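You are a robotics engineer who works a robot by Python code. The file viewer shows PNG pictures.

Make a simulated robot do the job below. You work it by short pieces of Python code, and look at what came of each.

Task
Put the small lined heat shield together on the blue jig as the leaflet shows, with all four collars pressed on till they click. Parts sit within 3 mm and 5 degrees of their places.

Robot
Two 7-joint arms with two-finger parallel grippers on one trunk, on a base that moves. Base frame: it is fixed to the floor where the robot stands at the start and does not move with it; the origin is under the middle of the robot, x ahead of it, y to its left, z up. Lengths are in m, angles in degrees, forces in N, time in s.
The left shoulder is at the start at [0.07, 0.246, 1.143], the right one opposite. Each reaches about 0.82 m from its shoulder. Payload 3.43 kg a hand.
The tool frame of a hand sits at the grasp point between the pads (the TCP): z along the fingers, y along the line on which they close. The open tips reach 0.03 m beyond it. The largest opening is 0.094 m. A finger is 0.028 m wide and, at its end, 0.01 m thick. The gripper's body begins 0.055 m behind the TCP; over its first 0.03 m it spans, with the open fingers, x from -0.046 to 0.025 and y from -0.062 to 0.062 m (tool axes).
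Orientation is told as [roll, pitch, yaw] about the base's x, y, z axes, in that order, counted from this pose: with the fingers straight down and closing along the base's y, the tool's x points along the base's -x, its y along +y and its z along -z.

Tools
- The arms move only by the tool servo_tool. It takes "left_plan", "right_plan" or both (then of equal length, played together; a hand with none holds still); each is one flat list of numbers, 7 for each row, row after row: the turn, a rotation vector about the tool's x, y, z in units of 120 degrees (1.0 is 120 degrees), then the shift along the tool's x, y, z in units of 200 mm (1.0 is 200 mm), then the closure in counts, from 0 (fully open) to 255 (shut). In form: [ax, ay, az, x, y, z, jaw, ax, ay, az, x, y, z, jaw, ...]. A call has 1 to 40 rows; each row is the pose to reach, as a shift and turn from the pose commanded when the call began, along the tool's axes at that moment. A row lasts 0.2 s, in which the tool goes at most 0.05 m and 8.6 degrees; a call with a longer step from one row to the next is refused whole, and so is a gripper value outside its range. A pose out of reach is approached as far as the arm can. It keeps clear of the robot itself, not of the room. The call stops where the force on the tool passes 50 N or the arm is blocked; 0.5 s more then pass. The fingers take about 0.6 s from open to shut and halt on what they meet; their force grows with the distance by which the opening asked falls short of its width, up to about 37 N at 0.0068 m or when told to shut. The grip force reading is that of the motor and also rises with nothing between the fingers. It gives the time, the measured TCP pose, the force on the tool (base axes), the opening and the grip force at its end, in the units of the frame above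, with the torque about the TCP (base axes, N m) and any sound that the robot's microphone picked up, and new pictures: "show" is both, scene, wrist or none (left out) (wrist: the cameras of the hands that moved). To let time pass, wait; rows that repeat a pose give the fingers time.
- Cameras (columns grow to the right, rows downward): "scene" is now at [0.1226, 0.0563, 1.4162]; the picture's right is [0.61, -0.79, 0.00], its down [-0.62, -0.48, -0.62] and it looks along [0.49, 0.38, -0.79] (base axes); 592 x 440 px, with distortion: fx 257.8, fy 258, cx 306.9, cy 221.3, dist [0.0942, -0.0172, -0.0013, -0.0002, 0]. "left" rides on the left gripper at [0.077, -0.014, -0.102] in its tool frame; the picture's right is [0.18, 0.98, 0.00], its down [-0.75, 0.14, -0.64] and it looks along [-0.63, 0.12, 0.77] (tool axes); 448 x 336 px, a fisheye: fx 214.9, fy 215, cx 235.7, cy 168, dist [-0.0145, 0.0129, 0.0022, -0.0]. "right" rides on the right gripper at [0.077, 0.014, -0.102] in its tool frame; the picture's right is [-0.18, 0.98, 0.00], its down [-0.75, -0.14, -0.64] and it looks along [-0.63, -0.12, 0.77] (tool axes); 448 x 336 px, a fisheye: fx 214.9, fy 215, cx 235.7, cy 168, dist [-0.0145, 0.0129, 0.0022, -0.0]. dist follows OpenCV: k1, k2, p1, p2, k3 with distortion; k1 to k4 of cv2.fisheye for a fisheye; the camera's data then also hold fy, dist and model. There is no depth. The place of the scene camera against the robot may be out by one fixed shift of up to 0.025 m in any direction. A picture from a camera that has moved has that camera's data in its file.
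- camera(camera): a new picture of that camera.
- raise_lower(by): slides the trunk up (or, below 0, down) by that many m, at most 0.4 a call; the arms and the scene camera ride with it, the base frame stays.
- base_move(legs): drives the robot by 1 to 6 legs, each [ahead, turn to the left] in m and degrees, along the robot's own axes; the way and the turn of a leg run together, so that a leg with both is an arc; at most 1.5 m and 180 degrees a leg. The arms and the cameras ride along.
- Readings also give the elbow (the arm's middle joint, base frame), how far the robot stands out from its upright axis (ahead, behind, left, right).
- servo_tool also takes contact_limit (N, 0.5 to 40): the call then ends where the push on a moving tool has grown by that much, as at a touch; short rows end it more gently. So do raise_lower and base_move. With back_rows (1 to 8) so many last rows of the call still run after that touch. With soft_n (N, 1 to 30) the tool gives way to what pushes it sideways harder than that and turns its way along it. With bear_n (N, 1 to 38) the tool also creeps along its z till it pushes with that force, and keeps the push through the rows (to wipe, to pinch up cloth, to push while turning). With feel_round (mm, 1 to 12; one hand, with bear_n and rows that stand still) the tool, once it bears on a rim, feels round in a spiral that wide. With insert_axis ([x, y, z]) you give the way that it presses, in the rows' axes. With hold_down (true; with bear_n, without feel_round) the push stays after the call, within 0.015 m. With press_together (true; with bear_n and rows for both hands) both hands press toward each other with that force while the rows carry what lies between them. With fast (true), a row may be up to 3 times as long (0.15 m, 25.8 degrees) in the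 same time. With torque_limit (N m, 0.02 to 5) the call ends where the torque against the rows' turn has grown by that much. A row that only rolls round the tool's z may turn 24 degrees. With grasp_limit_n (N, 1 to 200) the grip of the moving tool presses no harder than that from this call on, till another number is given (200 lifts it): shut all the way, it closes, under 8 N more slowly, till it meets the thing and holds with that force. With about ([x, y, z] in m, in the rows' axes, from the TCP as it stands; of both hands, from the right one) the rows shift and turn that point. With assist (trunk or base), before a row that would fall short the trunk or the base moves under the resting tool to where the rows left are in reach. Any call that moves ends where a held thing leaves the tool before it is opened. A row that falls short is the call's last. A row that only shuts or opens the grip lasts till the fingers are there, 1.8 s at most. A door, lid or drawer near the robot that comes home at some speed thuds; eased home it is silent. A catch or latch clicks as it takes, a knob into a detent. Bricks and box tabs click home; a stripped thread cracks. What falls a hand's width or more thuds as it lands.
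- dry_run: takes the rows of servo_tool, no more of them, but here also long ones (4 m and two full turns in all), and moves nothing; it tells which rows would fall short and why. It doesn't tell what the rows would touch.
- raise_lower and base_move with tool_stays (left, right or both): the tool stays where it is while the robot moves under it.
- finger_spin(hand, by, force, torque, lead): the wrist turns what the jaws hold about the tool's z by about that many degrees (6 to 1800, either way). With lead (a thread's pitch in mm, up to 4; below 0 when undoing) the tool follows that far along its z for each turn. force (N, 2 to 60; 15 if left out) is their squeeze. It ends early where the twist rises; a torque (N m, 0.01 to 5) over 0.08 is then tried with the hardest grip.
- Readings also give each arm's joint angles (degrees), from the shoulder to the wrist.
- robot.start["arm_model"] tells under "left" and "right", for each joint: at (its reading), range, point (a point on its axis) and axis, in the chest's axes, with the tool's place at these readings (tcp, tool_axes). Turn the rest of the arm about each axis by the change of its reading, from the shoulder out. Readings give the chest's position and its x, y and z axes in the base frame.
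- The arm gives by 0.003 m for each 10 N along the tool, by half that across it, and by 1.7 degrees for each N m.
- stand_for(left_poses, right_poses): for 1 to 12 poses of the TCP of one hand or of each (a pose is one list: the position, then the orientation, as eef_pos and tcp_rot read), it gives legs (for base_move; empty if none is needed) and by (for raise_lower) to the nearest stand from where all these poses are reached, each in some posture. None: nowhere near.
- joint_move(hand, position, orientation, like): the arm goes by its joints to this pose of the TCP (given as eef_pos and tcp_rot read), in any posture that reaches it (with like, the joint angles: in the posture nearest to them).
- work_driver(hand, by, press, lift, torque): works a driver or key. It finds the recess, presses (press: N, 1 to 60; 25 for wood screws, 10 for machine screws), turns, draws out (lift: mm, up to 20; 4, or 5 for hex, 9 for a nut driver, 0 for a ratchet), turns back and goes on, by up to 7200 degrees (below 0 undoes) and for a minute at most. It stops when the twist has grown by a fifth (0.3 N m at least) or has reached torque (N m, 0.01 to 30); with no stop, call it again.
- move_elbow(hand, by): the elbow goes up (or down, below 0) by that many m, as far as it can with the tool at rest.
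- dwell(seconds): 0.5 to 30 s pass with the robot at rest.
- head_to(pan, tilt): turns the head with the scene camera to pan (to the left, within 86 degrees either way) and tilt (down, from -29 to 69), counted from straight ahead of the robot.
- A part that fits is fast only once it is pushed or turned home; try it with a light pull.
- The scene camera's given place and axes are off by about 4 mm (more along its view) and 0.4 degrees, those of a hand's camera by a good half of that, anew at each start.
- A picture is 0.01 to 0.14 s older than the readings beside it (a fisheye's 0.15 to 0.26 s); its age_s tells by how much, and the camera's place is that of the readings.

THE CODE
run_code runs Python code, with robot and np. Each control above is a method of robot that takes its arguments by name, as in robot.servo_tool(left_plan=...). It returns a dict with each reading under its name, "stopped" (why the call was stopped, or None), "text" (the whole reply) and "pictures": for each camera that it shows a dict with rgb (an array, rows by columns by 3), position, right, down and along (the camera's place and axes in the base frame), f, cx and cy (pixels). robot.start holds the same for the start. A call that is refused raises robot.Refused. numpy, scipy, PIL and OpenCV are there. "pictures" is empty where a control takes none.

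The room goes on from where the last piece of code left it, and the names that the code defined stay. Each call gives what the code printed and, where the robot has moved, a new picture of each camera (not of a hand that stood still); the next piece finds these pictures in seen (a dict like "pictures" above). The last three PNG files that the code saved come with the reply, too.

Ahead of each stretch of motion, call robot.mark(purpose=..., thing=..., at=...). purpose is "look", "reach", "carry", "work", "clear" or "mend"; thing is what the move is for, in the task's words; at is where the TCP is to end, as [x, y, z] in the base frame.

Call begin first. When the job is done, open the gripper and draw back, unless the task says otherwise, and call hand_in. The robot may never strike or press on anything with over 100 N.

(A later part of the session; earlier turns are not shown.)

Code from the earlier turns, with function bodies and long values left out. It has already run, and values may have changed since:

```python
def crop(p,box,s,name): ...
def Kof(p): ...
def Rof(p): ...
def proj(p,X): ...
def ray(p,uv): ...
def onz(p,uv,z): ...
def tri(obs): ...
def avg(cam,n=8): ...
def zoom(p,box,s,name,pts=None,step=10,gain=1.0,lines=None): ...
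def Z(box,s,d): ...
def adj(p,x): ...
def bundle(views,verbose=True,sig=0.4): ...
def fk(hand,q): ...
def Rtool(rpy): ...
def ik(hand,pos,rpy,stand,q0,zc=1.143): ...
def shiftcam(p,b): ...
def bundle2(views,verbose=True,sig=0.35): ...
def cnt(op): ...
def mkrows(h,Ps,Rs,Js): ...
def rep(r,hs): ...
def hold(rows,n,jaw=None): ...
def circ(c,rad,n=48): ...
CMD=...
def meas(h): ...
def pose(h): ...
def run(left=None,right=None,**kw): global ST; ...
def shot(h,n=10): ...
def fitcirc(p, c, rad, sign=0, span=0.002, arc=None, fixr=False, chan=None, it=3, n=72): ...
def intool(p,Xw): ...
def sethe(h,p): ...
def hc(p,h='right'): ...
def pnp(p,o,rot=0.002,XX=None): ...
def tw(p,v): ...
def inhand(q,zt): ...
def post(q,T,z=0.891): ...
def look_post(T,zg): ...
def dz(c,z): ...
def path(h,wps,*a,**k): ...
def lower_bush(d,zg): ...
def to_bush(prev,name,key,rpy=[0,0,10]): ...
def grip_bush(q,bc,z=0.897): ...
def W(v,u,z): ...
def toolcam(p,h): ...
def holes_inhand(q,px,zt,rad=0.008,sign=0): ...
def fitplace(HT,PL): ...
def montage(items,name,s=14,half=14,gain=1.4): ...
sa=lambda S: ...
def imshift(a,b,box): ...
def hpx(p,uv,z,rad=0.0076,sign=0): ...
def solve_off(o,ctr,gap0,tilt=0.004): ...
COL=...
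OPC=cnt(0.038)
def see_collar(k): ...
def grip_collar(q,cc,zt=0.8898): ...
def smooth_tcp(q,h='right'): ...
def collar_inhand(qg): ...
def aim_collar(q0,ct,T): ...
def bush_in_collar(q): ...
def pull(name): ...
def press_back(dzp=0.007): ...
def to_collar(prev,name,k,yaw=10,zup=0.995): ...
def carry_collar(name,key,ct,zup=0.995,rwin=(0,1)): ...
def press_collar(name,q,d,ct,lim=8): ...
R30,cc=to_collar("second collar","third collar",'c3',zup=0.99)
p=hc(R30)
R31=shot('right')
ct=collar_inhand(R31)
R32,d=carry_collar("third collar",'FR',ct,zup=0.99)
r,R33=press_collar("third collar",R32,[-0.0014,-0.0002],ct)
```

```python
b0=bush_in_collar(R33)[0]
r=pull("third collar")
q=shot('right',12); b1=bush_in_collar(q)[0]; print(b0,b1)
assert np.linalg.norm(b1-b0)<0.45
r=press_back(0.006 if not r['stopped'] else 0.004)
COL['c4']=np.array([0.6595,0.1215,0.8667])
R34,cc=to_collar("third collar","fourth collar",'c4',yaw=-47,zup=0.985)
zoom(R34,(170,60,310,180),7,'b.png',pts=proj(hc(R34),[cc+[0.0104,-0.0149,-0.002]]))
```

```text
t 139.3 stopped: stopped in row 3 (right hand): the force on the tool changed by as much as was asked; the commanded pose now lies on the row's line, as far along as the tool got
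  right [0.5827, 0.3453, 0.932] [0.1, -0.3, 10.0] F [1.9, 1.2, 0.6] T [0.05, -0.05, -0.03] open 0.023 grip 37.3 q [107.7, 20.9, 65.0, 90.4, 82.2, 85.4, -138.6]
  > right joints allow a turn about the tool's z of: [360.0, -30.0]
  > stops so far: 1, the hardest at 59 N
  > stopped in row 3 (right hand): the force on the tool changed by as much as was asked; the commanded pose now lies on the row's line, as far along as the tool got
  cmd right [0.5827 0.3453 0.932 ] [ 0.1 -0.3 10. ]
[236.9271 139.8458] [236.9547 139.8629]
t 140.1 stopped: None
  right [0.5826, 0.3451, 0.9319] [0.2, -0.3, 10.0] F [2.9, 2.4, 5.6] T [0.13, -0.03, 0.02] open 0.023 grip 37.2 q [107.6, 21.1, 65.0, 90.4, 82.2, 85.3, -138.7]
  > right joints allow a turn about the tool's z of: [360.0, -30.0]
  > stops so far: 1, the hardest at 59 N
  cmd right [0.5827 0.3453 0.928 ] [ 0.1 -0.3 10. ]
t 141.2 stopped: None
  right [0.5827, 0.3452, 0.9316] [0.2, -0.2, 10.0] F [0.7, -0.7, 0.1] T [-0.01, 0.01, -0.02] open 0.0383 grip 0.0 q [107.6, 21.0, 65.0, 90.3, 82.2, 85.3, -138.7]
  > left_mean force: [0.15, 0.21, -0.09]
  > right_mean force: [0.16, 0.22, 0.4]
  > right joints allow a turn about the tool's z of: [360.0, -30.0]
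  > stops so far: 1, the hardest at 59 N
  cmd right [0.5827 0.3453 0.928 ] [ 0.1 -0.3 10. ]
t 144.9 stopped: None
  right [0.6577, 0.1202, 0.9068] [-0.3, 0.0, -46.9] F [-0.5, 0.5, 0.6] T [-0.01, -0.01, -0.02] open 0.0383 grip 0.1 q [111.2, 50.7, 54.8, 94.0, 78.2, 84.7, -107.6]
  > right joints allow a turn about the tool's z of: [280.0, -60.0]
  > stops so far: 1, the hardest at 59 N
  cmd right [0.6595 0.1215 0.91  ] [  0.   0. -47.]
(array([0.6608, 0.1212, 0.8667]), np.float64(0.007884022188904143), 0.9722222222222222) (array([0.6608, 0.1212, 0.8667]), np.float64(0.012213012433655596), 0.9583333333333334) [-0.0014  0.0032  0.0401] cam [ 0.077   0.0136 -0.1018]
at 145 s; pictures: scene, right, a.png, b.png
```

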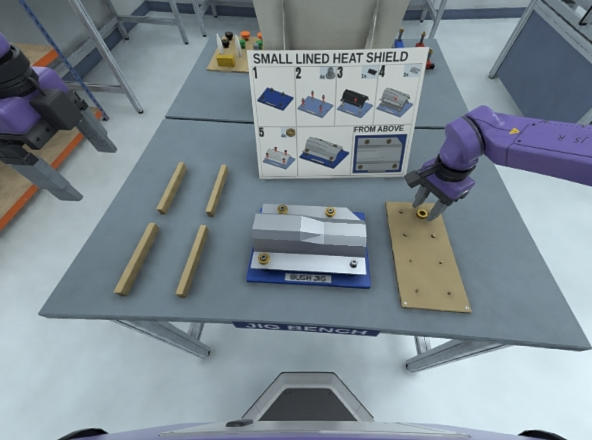

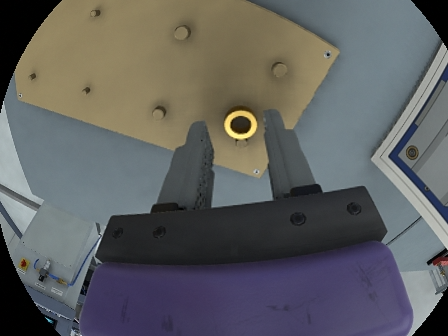

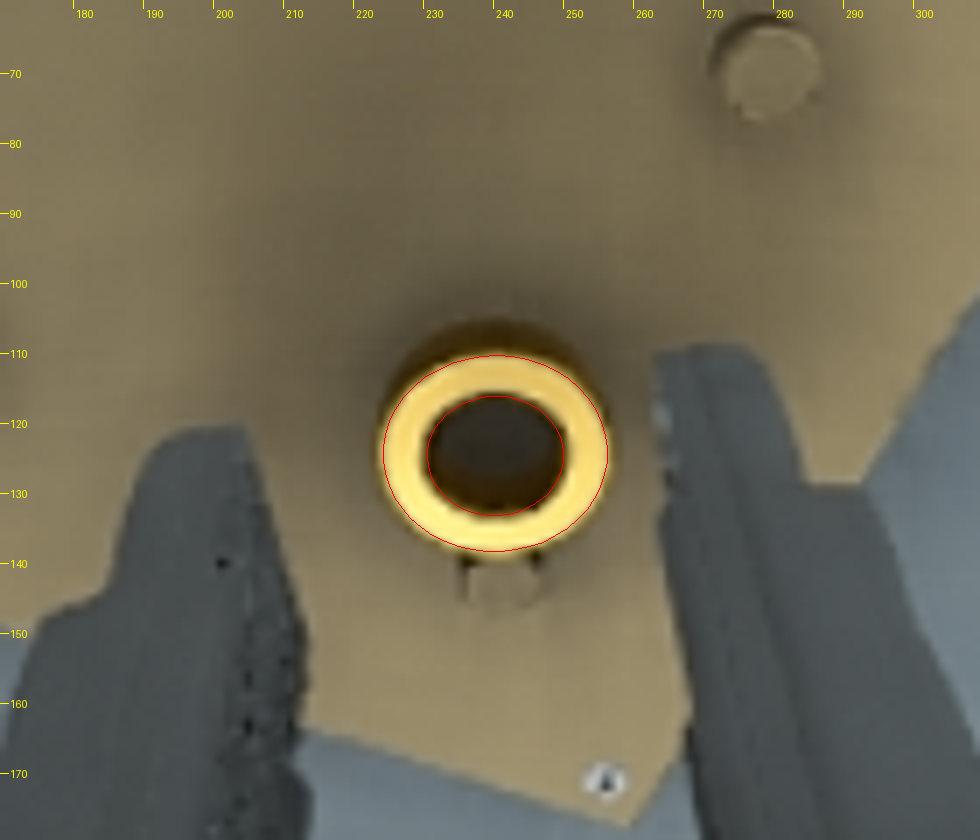

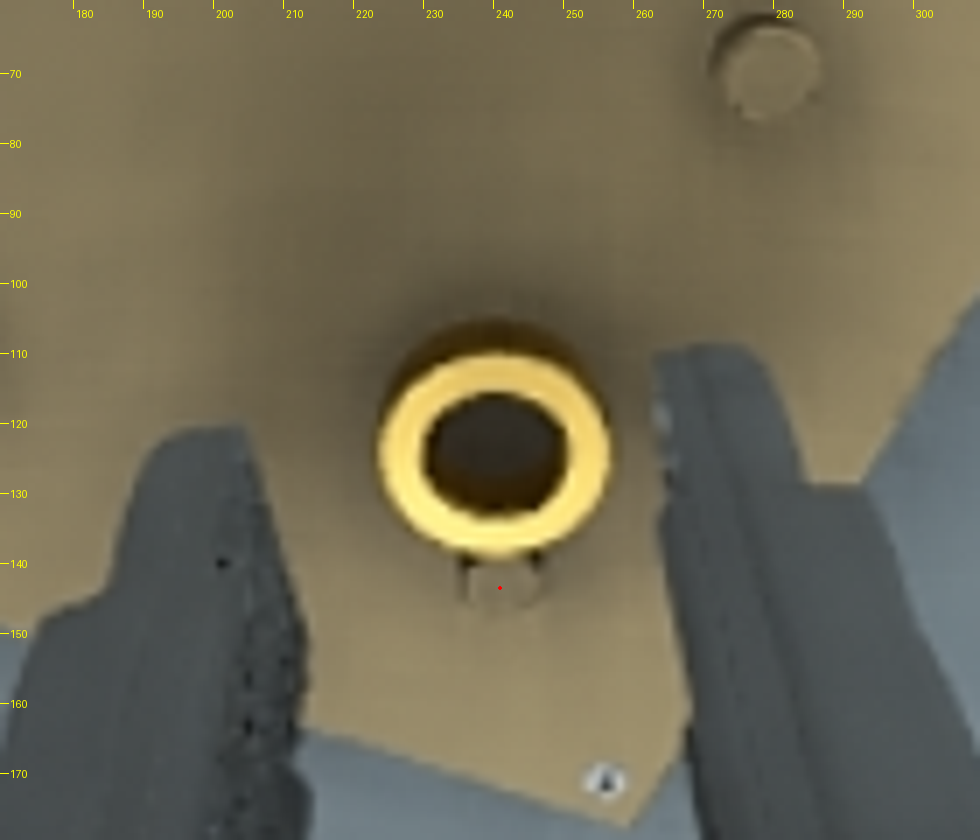

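```python
zg=grip_collar(R34,cc,0.8905)
R35=shot('right'); ct=collar_inhand(R35)
R36,d=carry_collar("fourth collar",'NR',ct,zup=1.0,rwin=(0.12,0.8))
```

```text
t 146.1 stopped: None
  right [0.6582, 0.1194, 0.8904] [-0.3, 0.0, -46.9] F [-0.5, -0.1, -0.2] T [0.0, -0.02, 0.03] open 0.0383 grip 0.1 q [109.2, 50.4, 54.6, 93.4, 78.0, 82.6, -106.8]
  > right joints allow a turn about the tool's z of: [280.0, -60.0]
  > stops so far: 1, the hardest at 59 N
  cmd right [0.6614 0.1223 0.8928] [  0.   0. -47.]
t 146.7 stopped: None
  right [0.6583, 0.1194, 0.8901] [-0.3, 0.0, -46.9] F [1.0, 0.3, -0.8] T [0.04, 0.03, -0.01] open 0.0231 grip 36.7 q [109.2, 50.4, 54.6, 93.4, 78.0, 82.5, -106.8]
  > left_mean force: [-0.15, -0.17, -0.04]
  > right_mean force: [0.15, -0.16, 0.29]
  > right joints allow a turn about the tool's z of: [280.0, -60.0]
  > stops so far: 1, the hardest at 59 N
  cmd right [0.6614 0.1223 0.8928] [  0.   0. -47.]
collar in tool [-0.0009  0.0007  0.0229] (np.float64(0.007971741663365324), 0.875) tcp [0.6579 0.1188 0.8899]
t 150.4 stopped: None
  right [0.4607, 0.2739, 0.9592] [-0.3, 0.4, 10.1] F [0.0, 0.5, 0.2] T [0.0, -0.01, -0.05] open 0.0231 grip 37.3 q [117.7, 37.7, 64.6, 124.3, 79.6, 86.0, -122.6]
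  > left_mean force: [0.56, -0.01, 0.17]
  > right_mean force: [0.52, 0.24, -0.29]
  > right joints allow a turn about the tool's z of: [340.0, -50.0]
  > stops so far: 1, the hardest at 59 N
  cmd right [0.4636 0.2756 0.96  ] [ 0.  0. 10.]
tcp [0.4606 0.2742 0.9593] hole (array([0.4595, 0.2747, 0.8995]), np.float64(0.0076999680522284765), 0.6944444444444444) [0.0005 0.001  0.0598] shift [-0.0016 -0.0001]
at 150 s; pictures: scene, right, a.png
```

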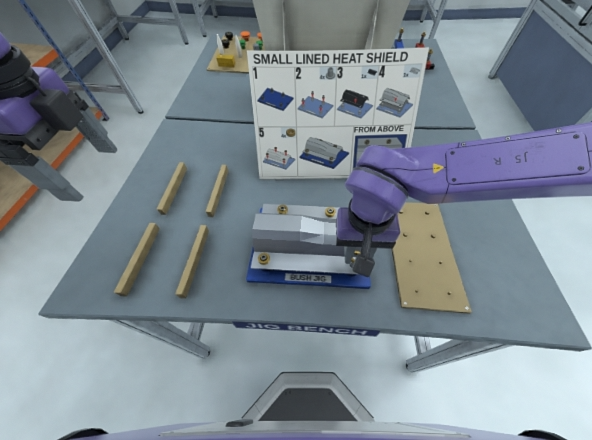

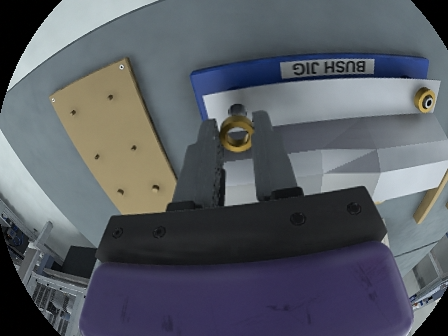

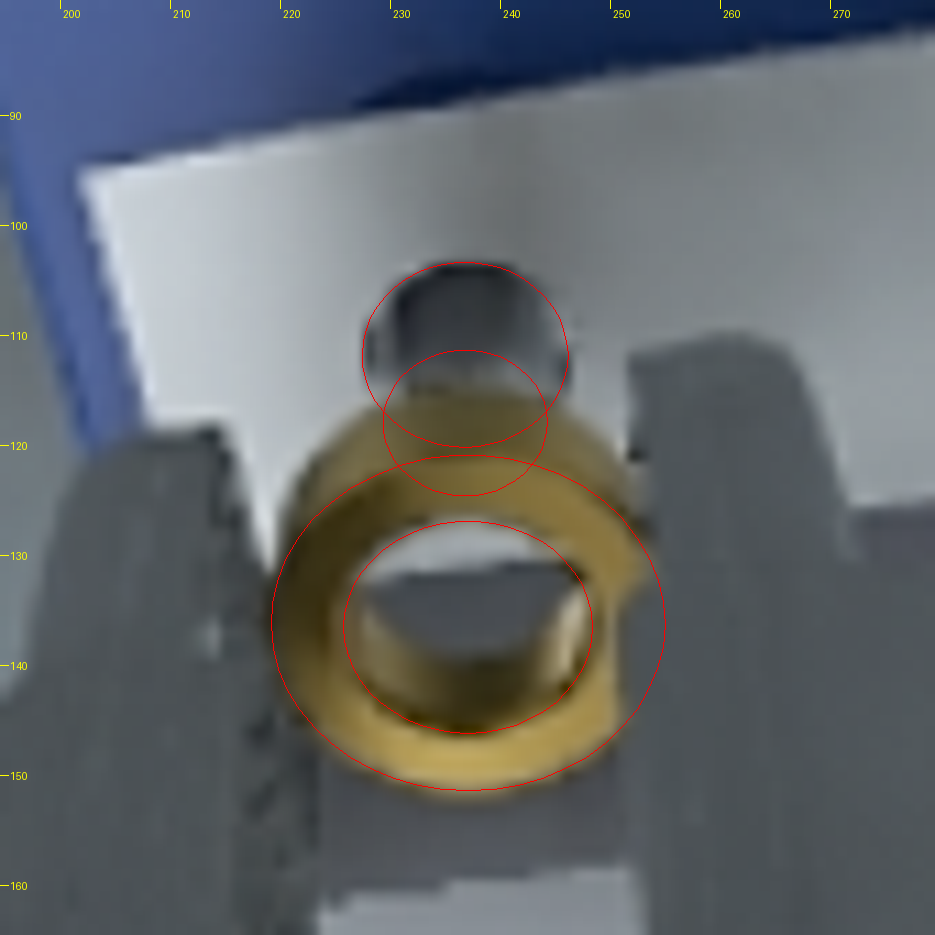

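```python
r,R37=press_collar("fourth collar",R36,[0.0,0.0],ct)
```

```text
t 153.0 stopped: stopped in row 11 (right hand): the force on the tool changed by as much as was asked; the commanded pose now lies on the row's line, as far along as the tool got
  right [0.4619, 0.2742, 0.9306] [-0.4, 0.4, 10.0] F [0.5, -3.1, -1.1] T [-0.08, -0.03, 0.02] open 0.0231 grip 37.4 q [114.7, 36.4, 62.5, 123.9, 76.9, 82.8, -120.1]
  > right joints allow a turn about the tool's z of: [350.0, -50.0]
  > heard: snap
  > stops so far: 1, the hardest at 59 N
  > stopped in row 11 (right hand): the force on the tool changed by as much as was asked; the commanded pose now lies on the row's line, as far along as the tool got
  cmd right [0.4619 0.2742 0.9306] [-0.4  0.4 10. ]
(array([236.9792, 138.8327]), 0.7916666666666666) collar px [[237.0624 136.7796]] seat z 0.9303862020693786
at 153 s; pictures: scene, right, a.png
```

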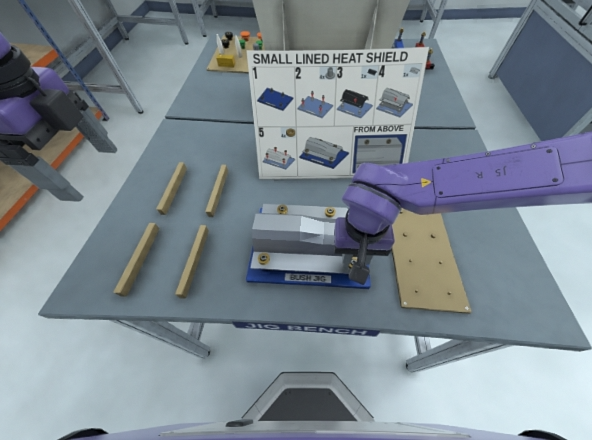

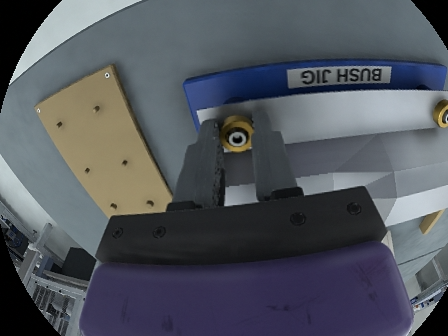

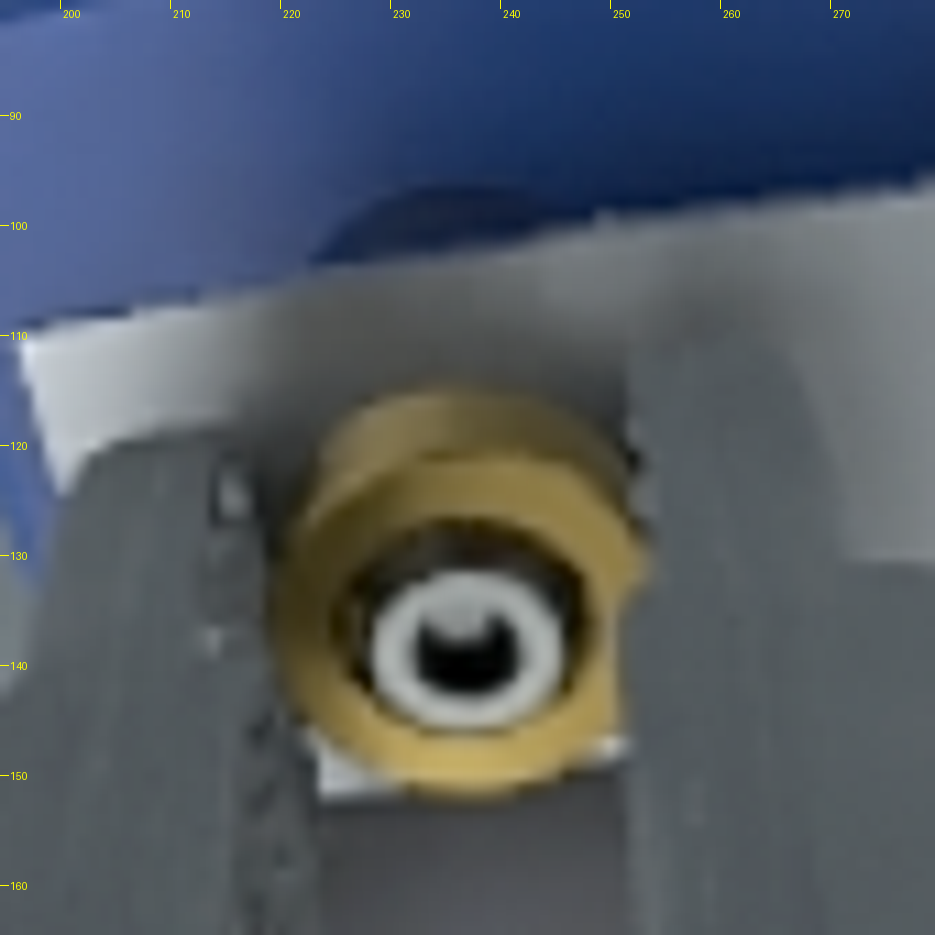

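```python
b0=bush_in_collar(R37)[0]
r=pull("fourth collar")
q=shot('right',12); b1=bush_in_collar(q)[0]; print(b0,b1)
assert np.linalg.norm(b1-b0)<0.45
r=press_back(0.0065 if not r['stopped'] else 0.0045)
END=np.array([0.47,0.15,1.08])
robot.mark(purpose="clear",thing="small lined heat shield",at=[float(v) for v in END])
r=run(right=[0,0,0,0,0,0,OPC]); assert r['right_opening']>0.03
CMD['right']=meas('right'); p0=pose('right')[0]
r=run(right=hold(path('right',[dz(p0,1.0),END],[0,0,10],jaw=0,blend=0.016,jwin=(0.25,0.9)),1))
R38=shot('right',12); L16=shot('left',12); S13=avg('scene',4)
zoom(S13,(230,185,385,295),8,'a.png'); zoom(R38,(260,50,448,200),6,'b.png'); zoom(L16,(165,140,295,220),9,'c.png')
```

```text
t 154.1 stopped: None
  right [0.4634, 0.2733, 0.9324] [-0.3, 0.4, 10.0] F [-0.1, -0.3, -1.3] T [-0.02, 0.0, -0.01] open 0.0231 grip 36.9 q [115.0, 36.7, 62.6, 124.0, 77.2, 83.0, -120.4]
  > right joints allow a turn about the tool's z of: [340.0, -50.0]
  > stops so far: 1, the hardest at 59 N
  cmd right [0.4619 0.2737 0.9336] [-0.4  0.4 10. ]
[236.9792 138.8327] [236.9907 138.9536]
t 155.1 stopped: None
  right [0.4628, 0.2743, 0.9307] [-0.3, 0.2, 10.0] F [0.5, -1.7, 4.0] T [0.01, -0.04, -0.01] open 0.0231 grip 37.2 q [114.6, 36.6, 62.4, 124.0, 76.7, 82.5, -120.0]
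  > right joints allow a turn about the tool's z of: [350.0, -50.0]
  > stops so far: 1, the hardest at 59 N
  cmd right [0.4619 0.2737 0.9271] [-0.4  0.4 10. ]
t 155.8 stopped: None
  right [0.463, 0.2745, 0.9306] [-0.3, 0.3, 10.0] F [-0.4, -0.2, 0.0] T [0.05, -0.01, -0.01] open 0.0381 grip 0.0 q [114.7, 36.6, 62.4, 124.0, 76.8, 82.6, -120.1]
  > left_mean force: [-0.02, 0.04, 0.15]
  > right_mean force: [0.09, -0.04, 0.27]
  > right joints allow a turn about the tool's z of: [350.0, -50.0]
  > stops so far: 1, the hardest at 59 N
  cmd right [0.4619 0.2737 0.9271] [-0.4  0.4 10. ]
t 158.0 stopped: None
  right [0.4676, 0.1505, 1.0768] [0.2, -0.2, 10.0] F [-0.6, -0.7, 0.5] T [0.0, -0.01, 0.0] open 0.0939 grip 0.1 q [141.6, 64.3, 60.5, 131.2, 81.8, 109.8, -151.0]
  > right joints allow a turn about the tool's z of: [320.0, -20.0]
  > stops so far: 1, the hardest at 59 N
  cmd right [0.47 0.15 1.08] [ 0.  0. 10.]
at 158 s; pictures: scene, right, a.png, b.png, c.png
```

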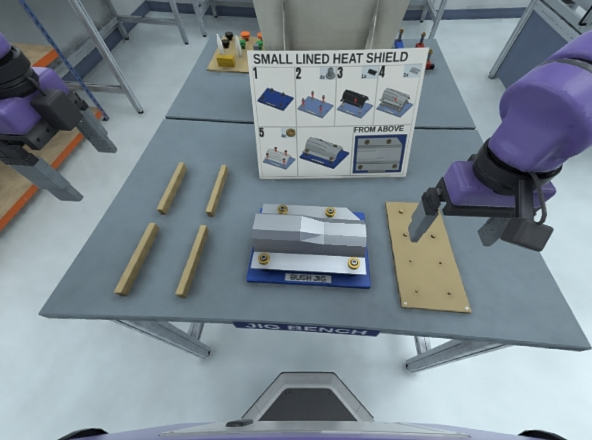

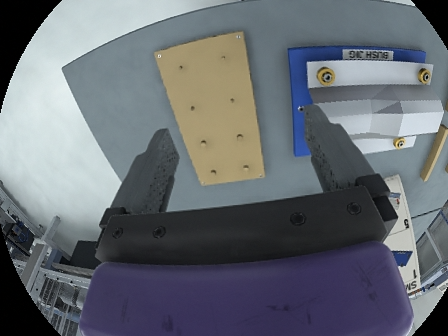

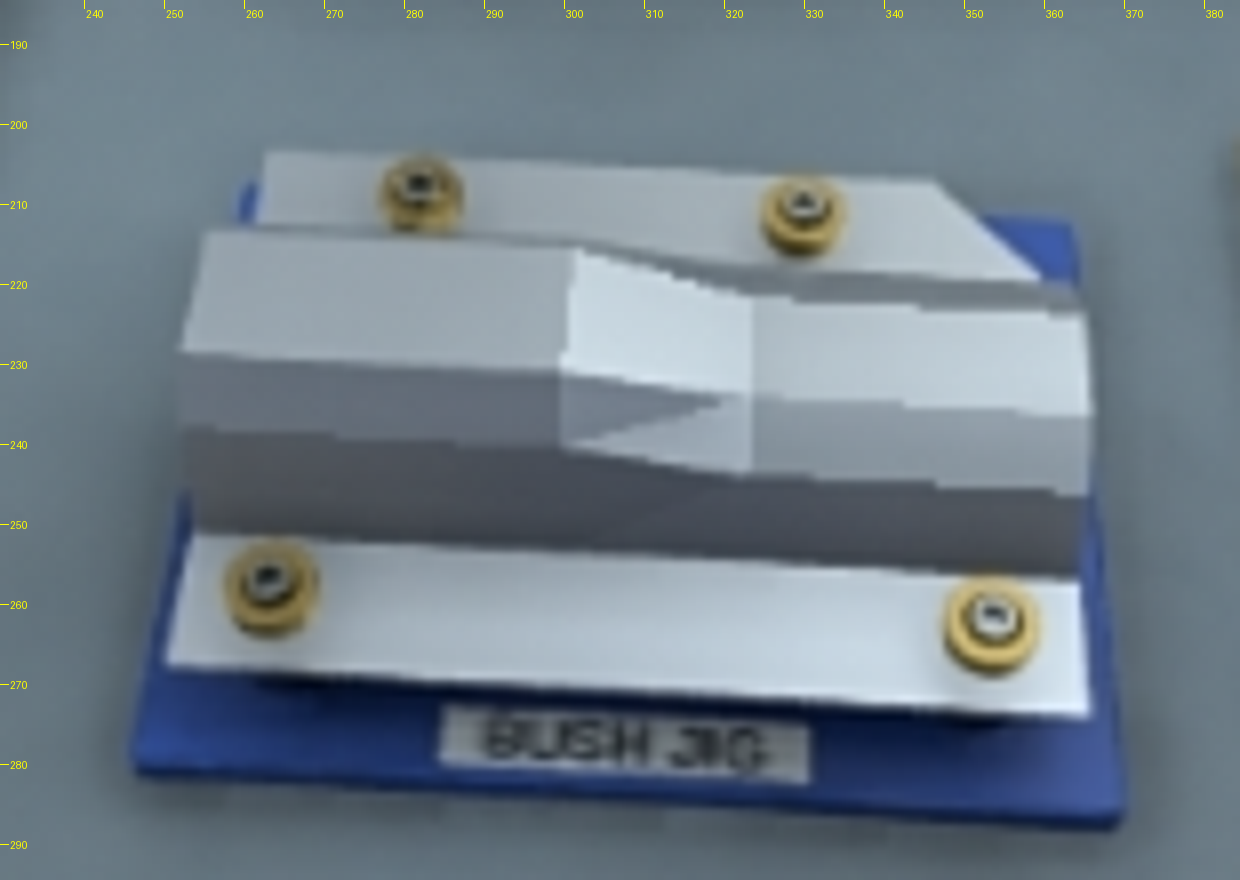

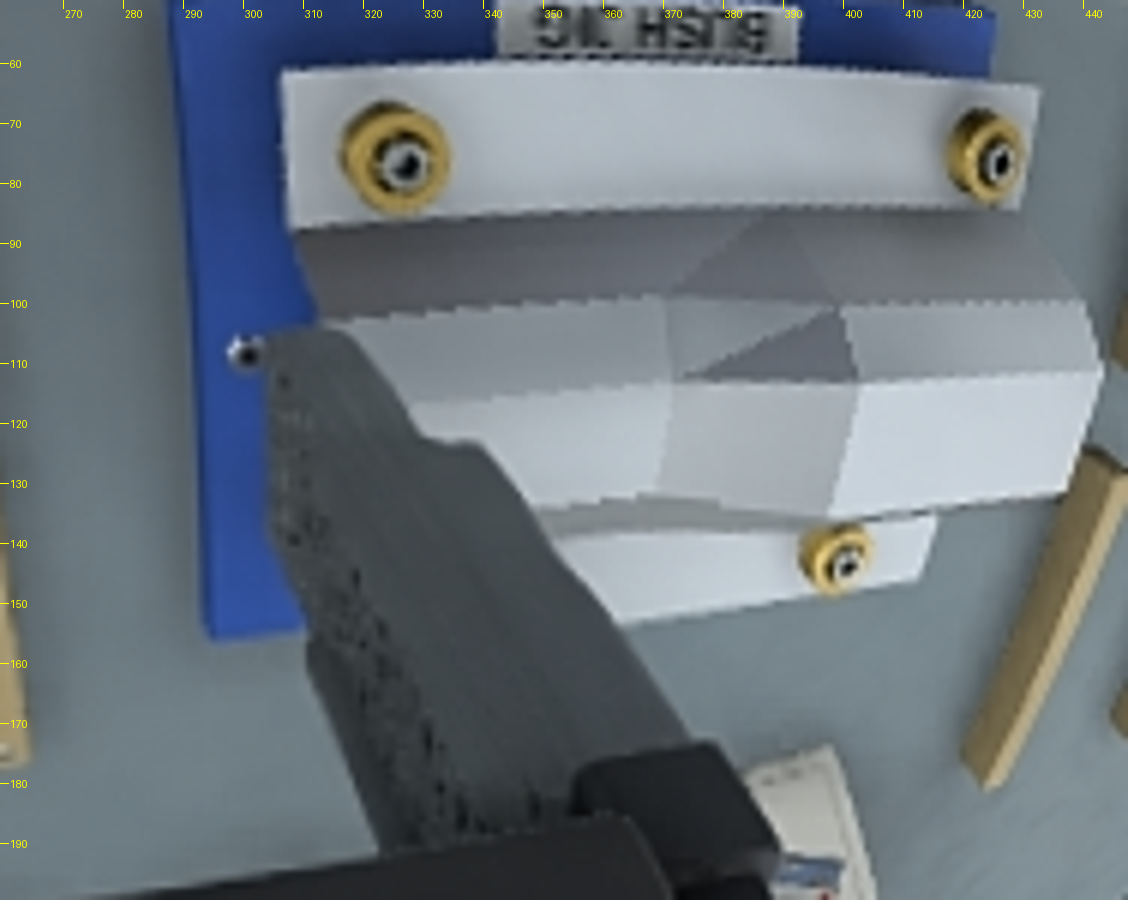

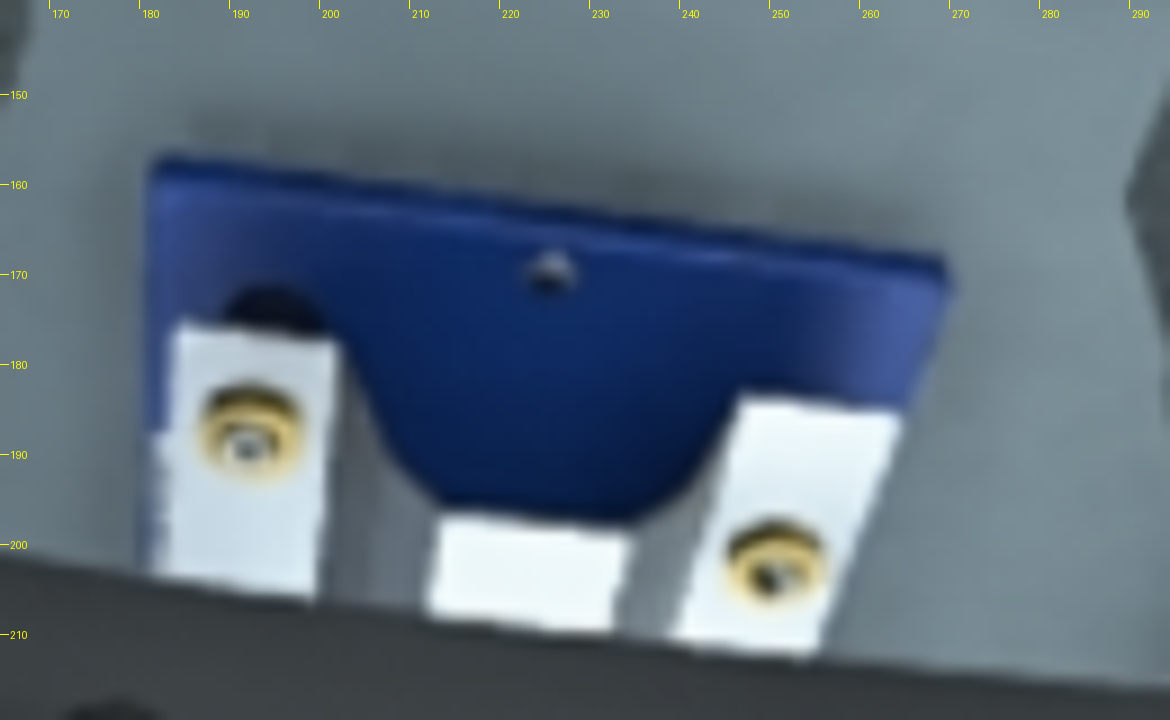

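Request:
hand_in()

```text
Handed in.
```

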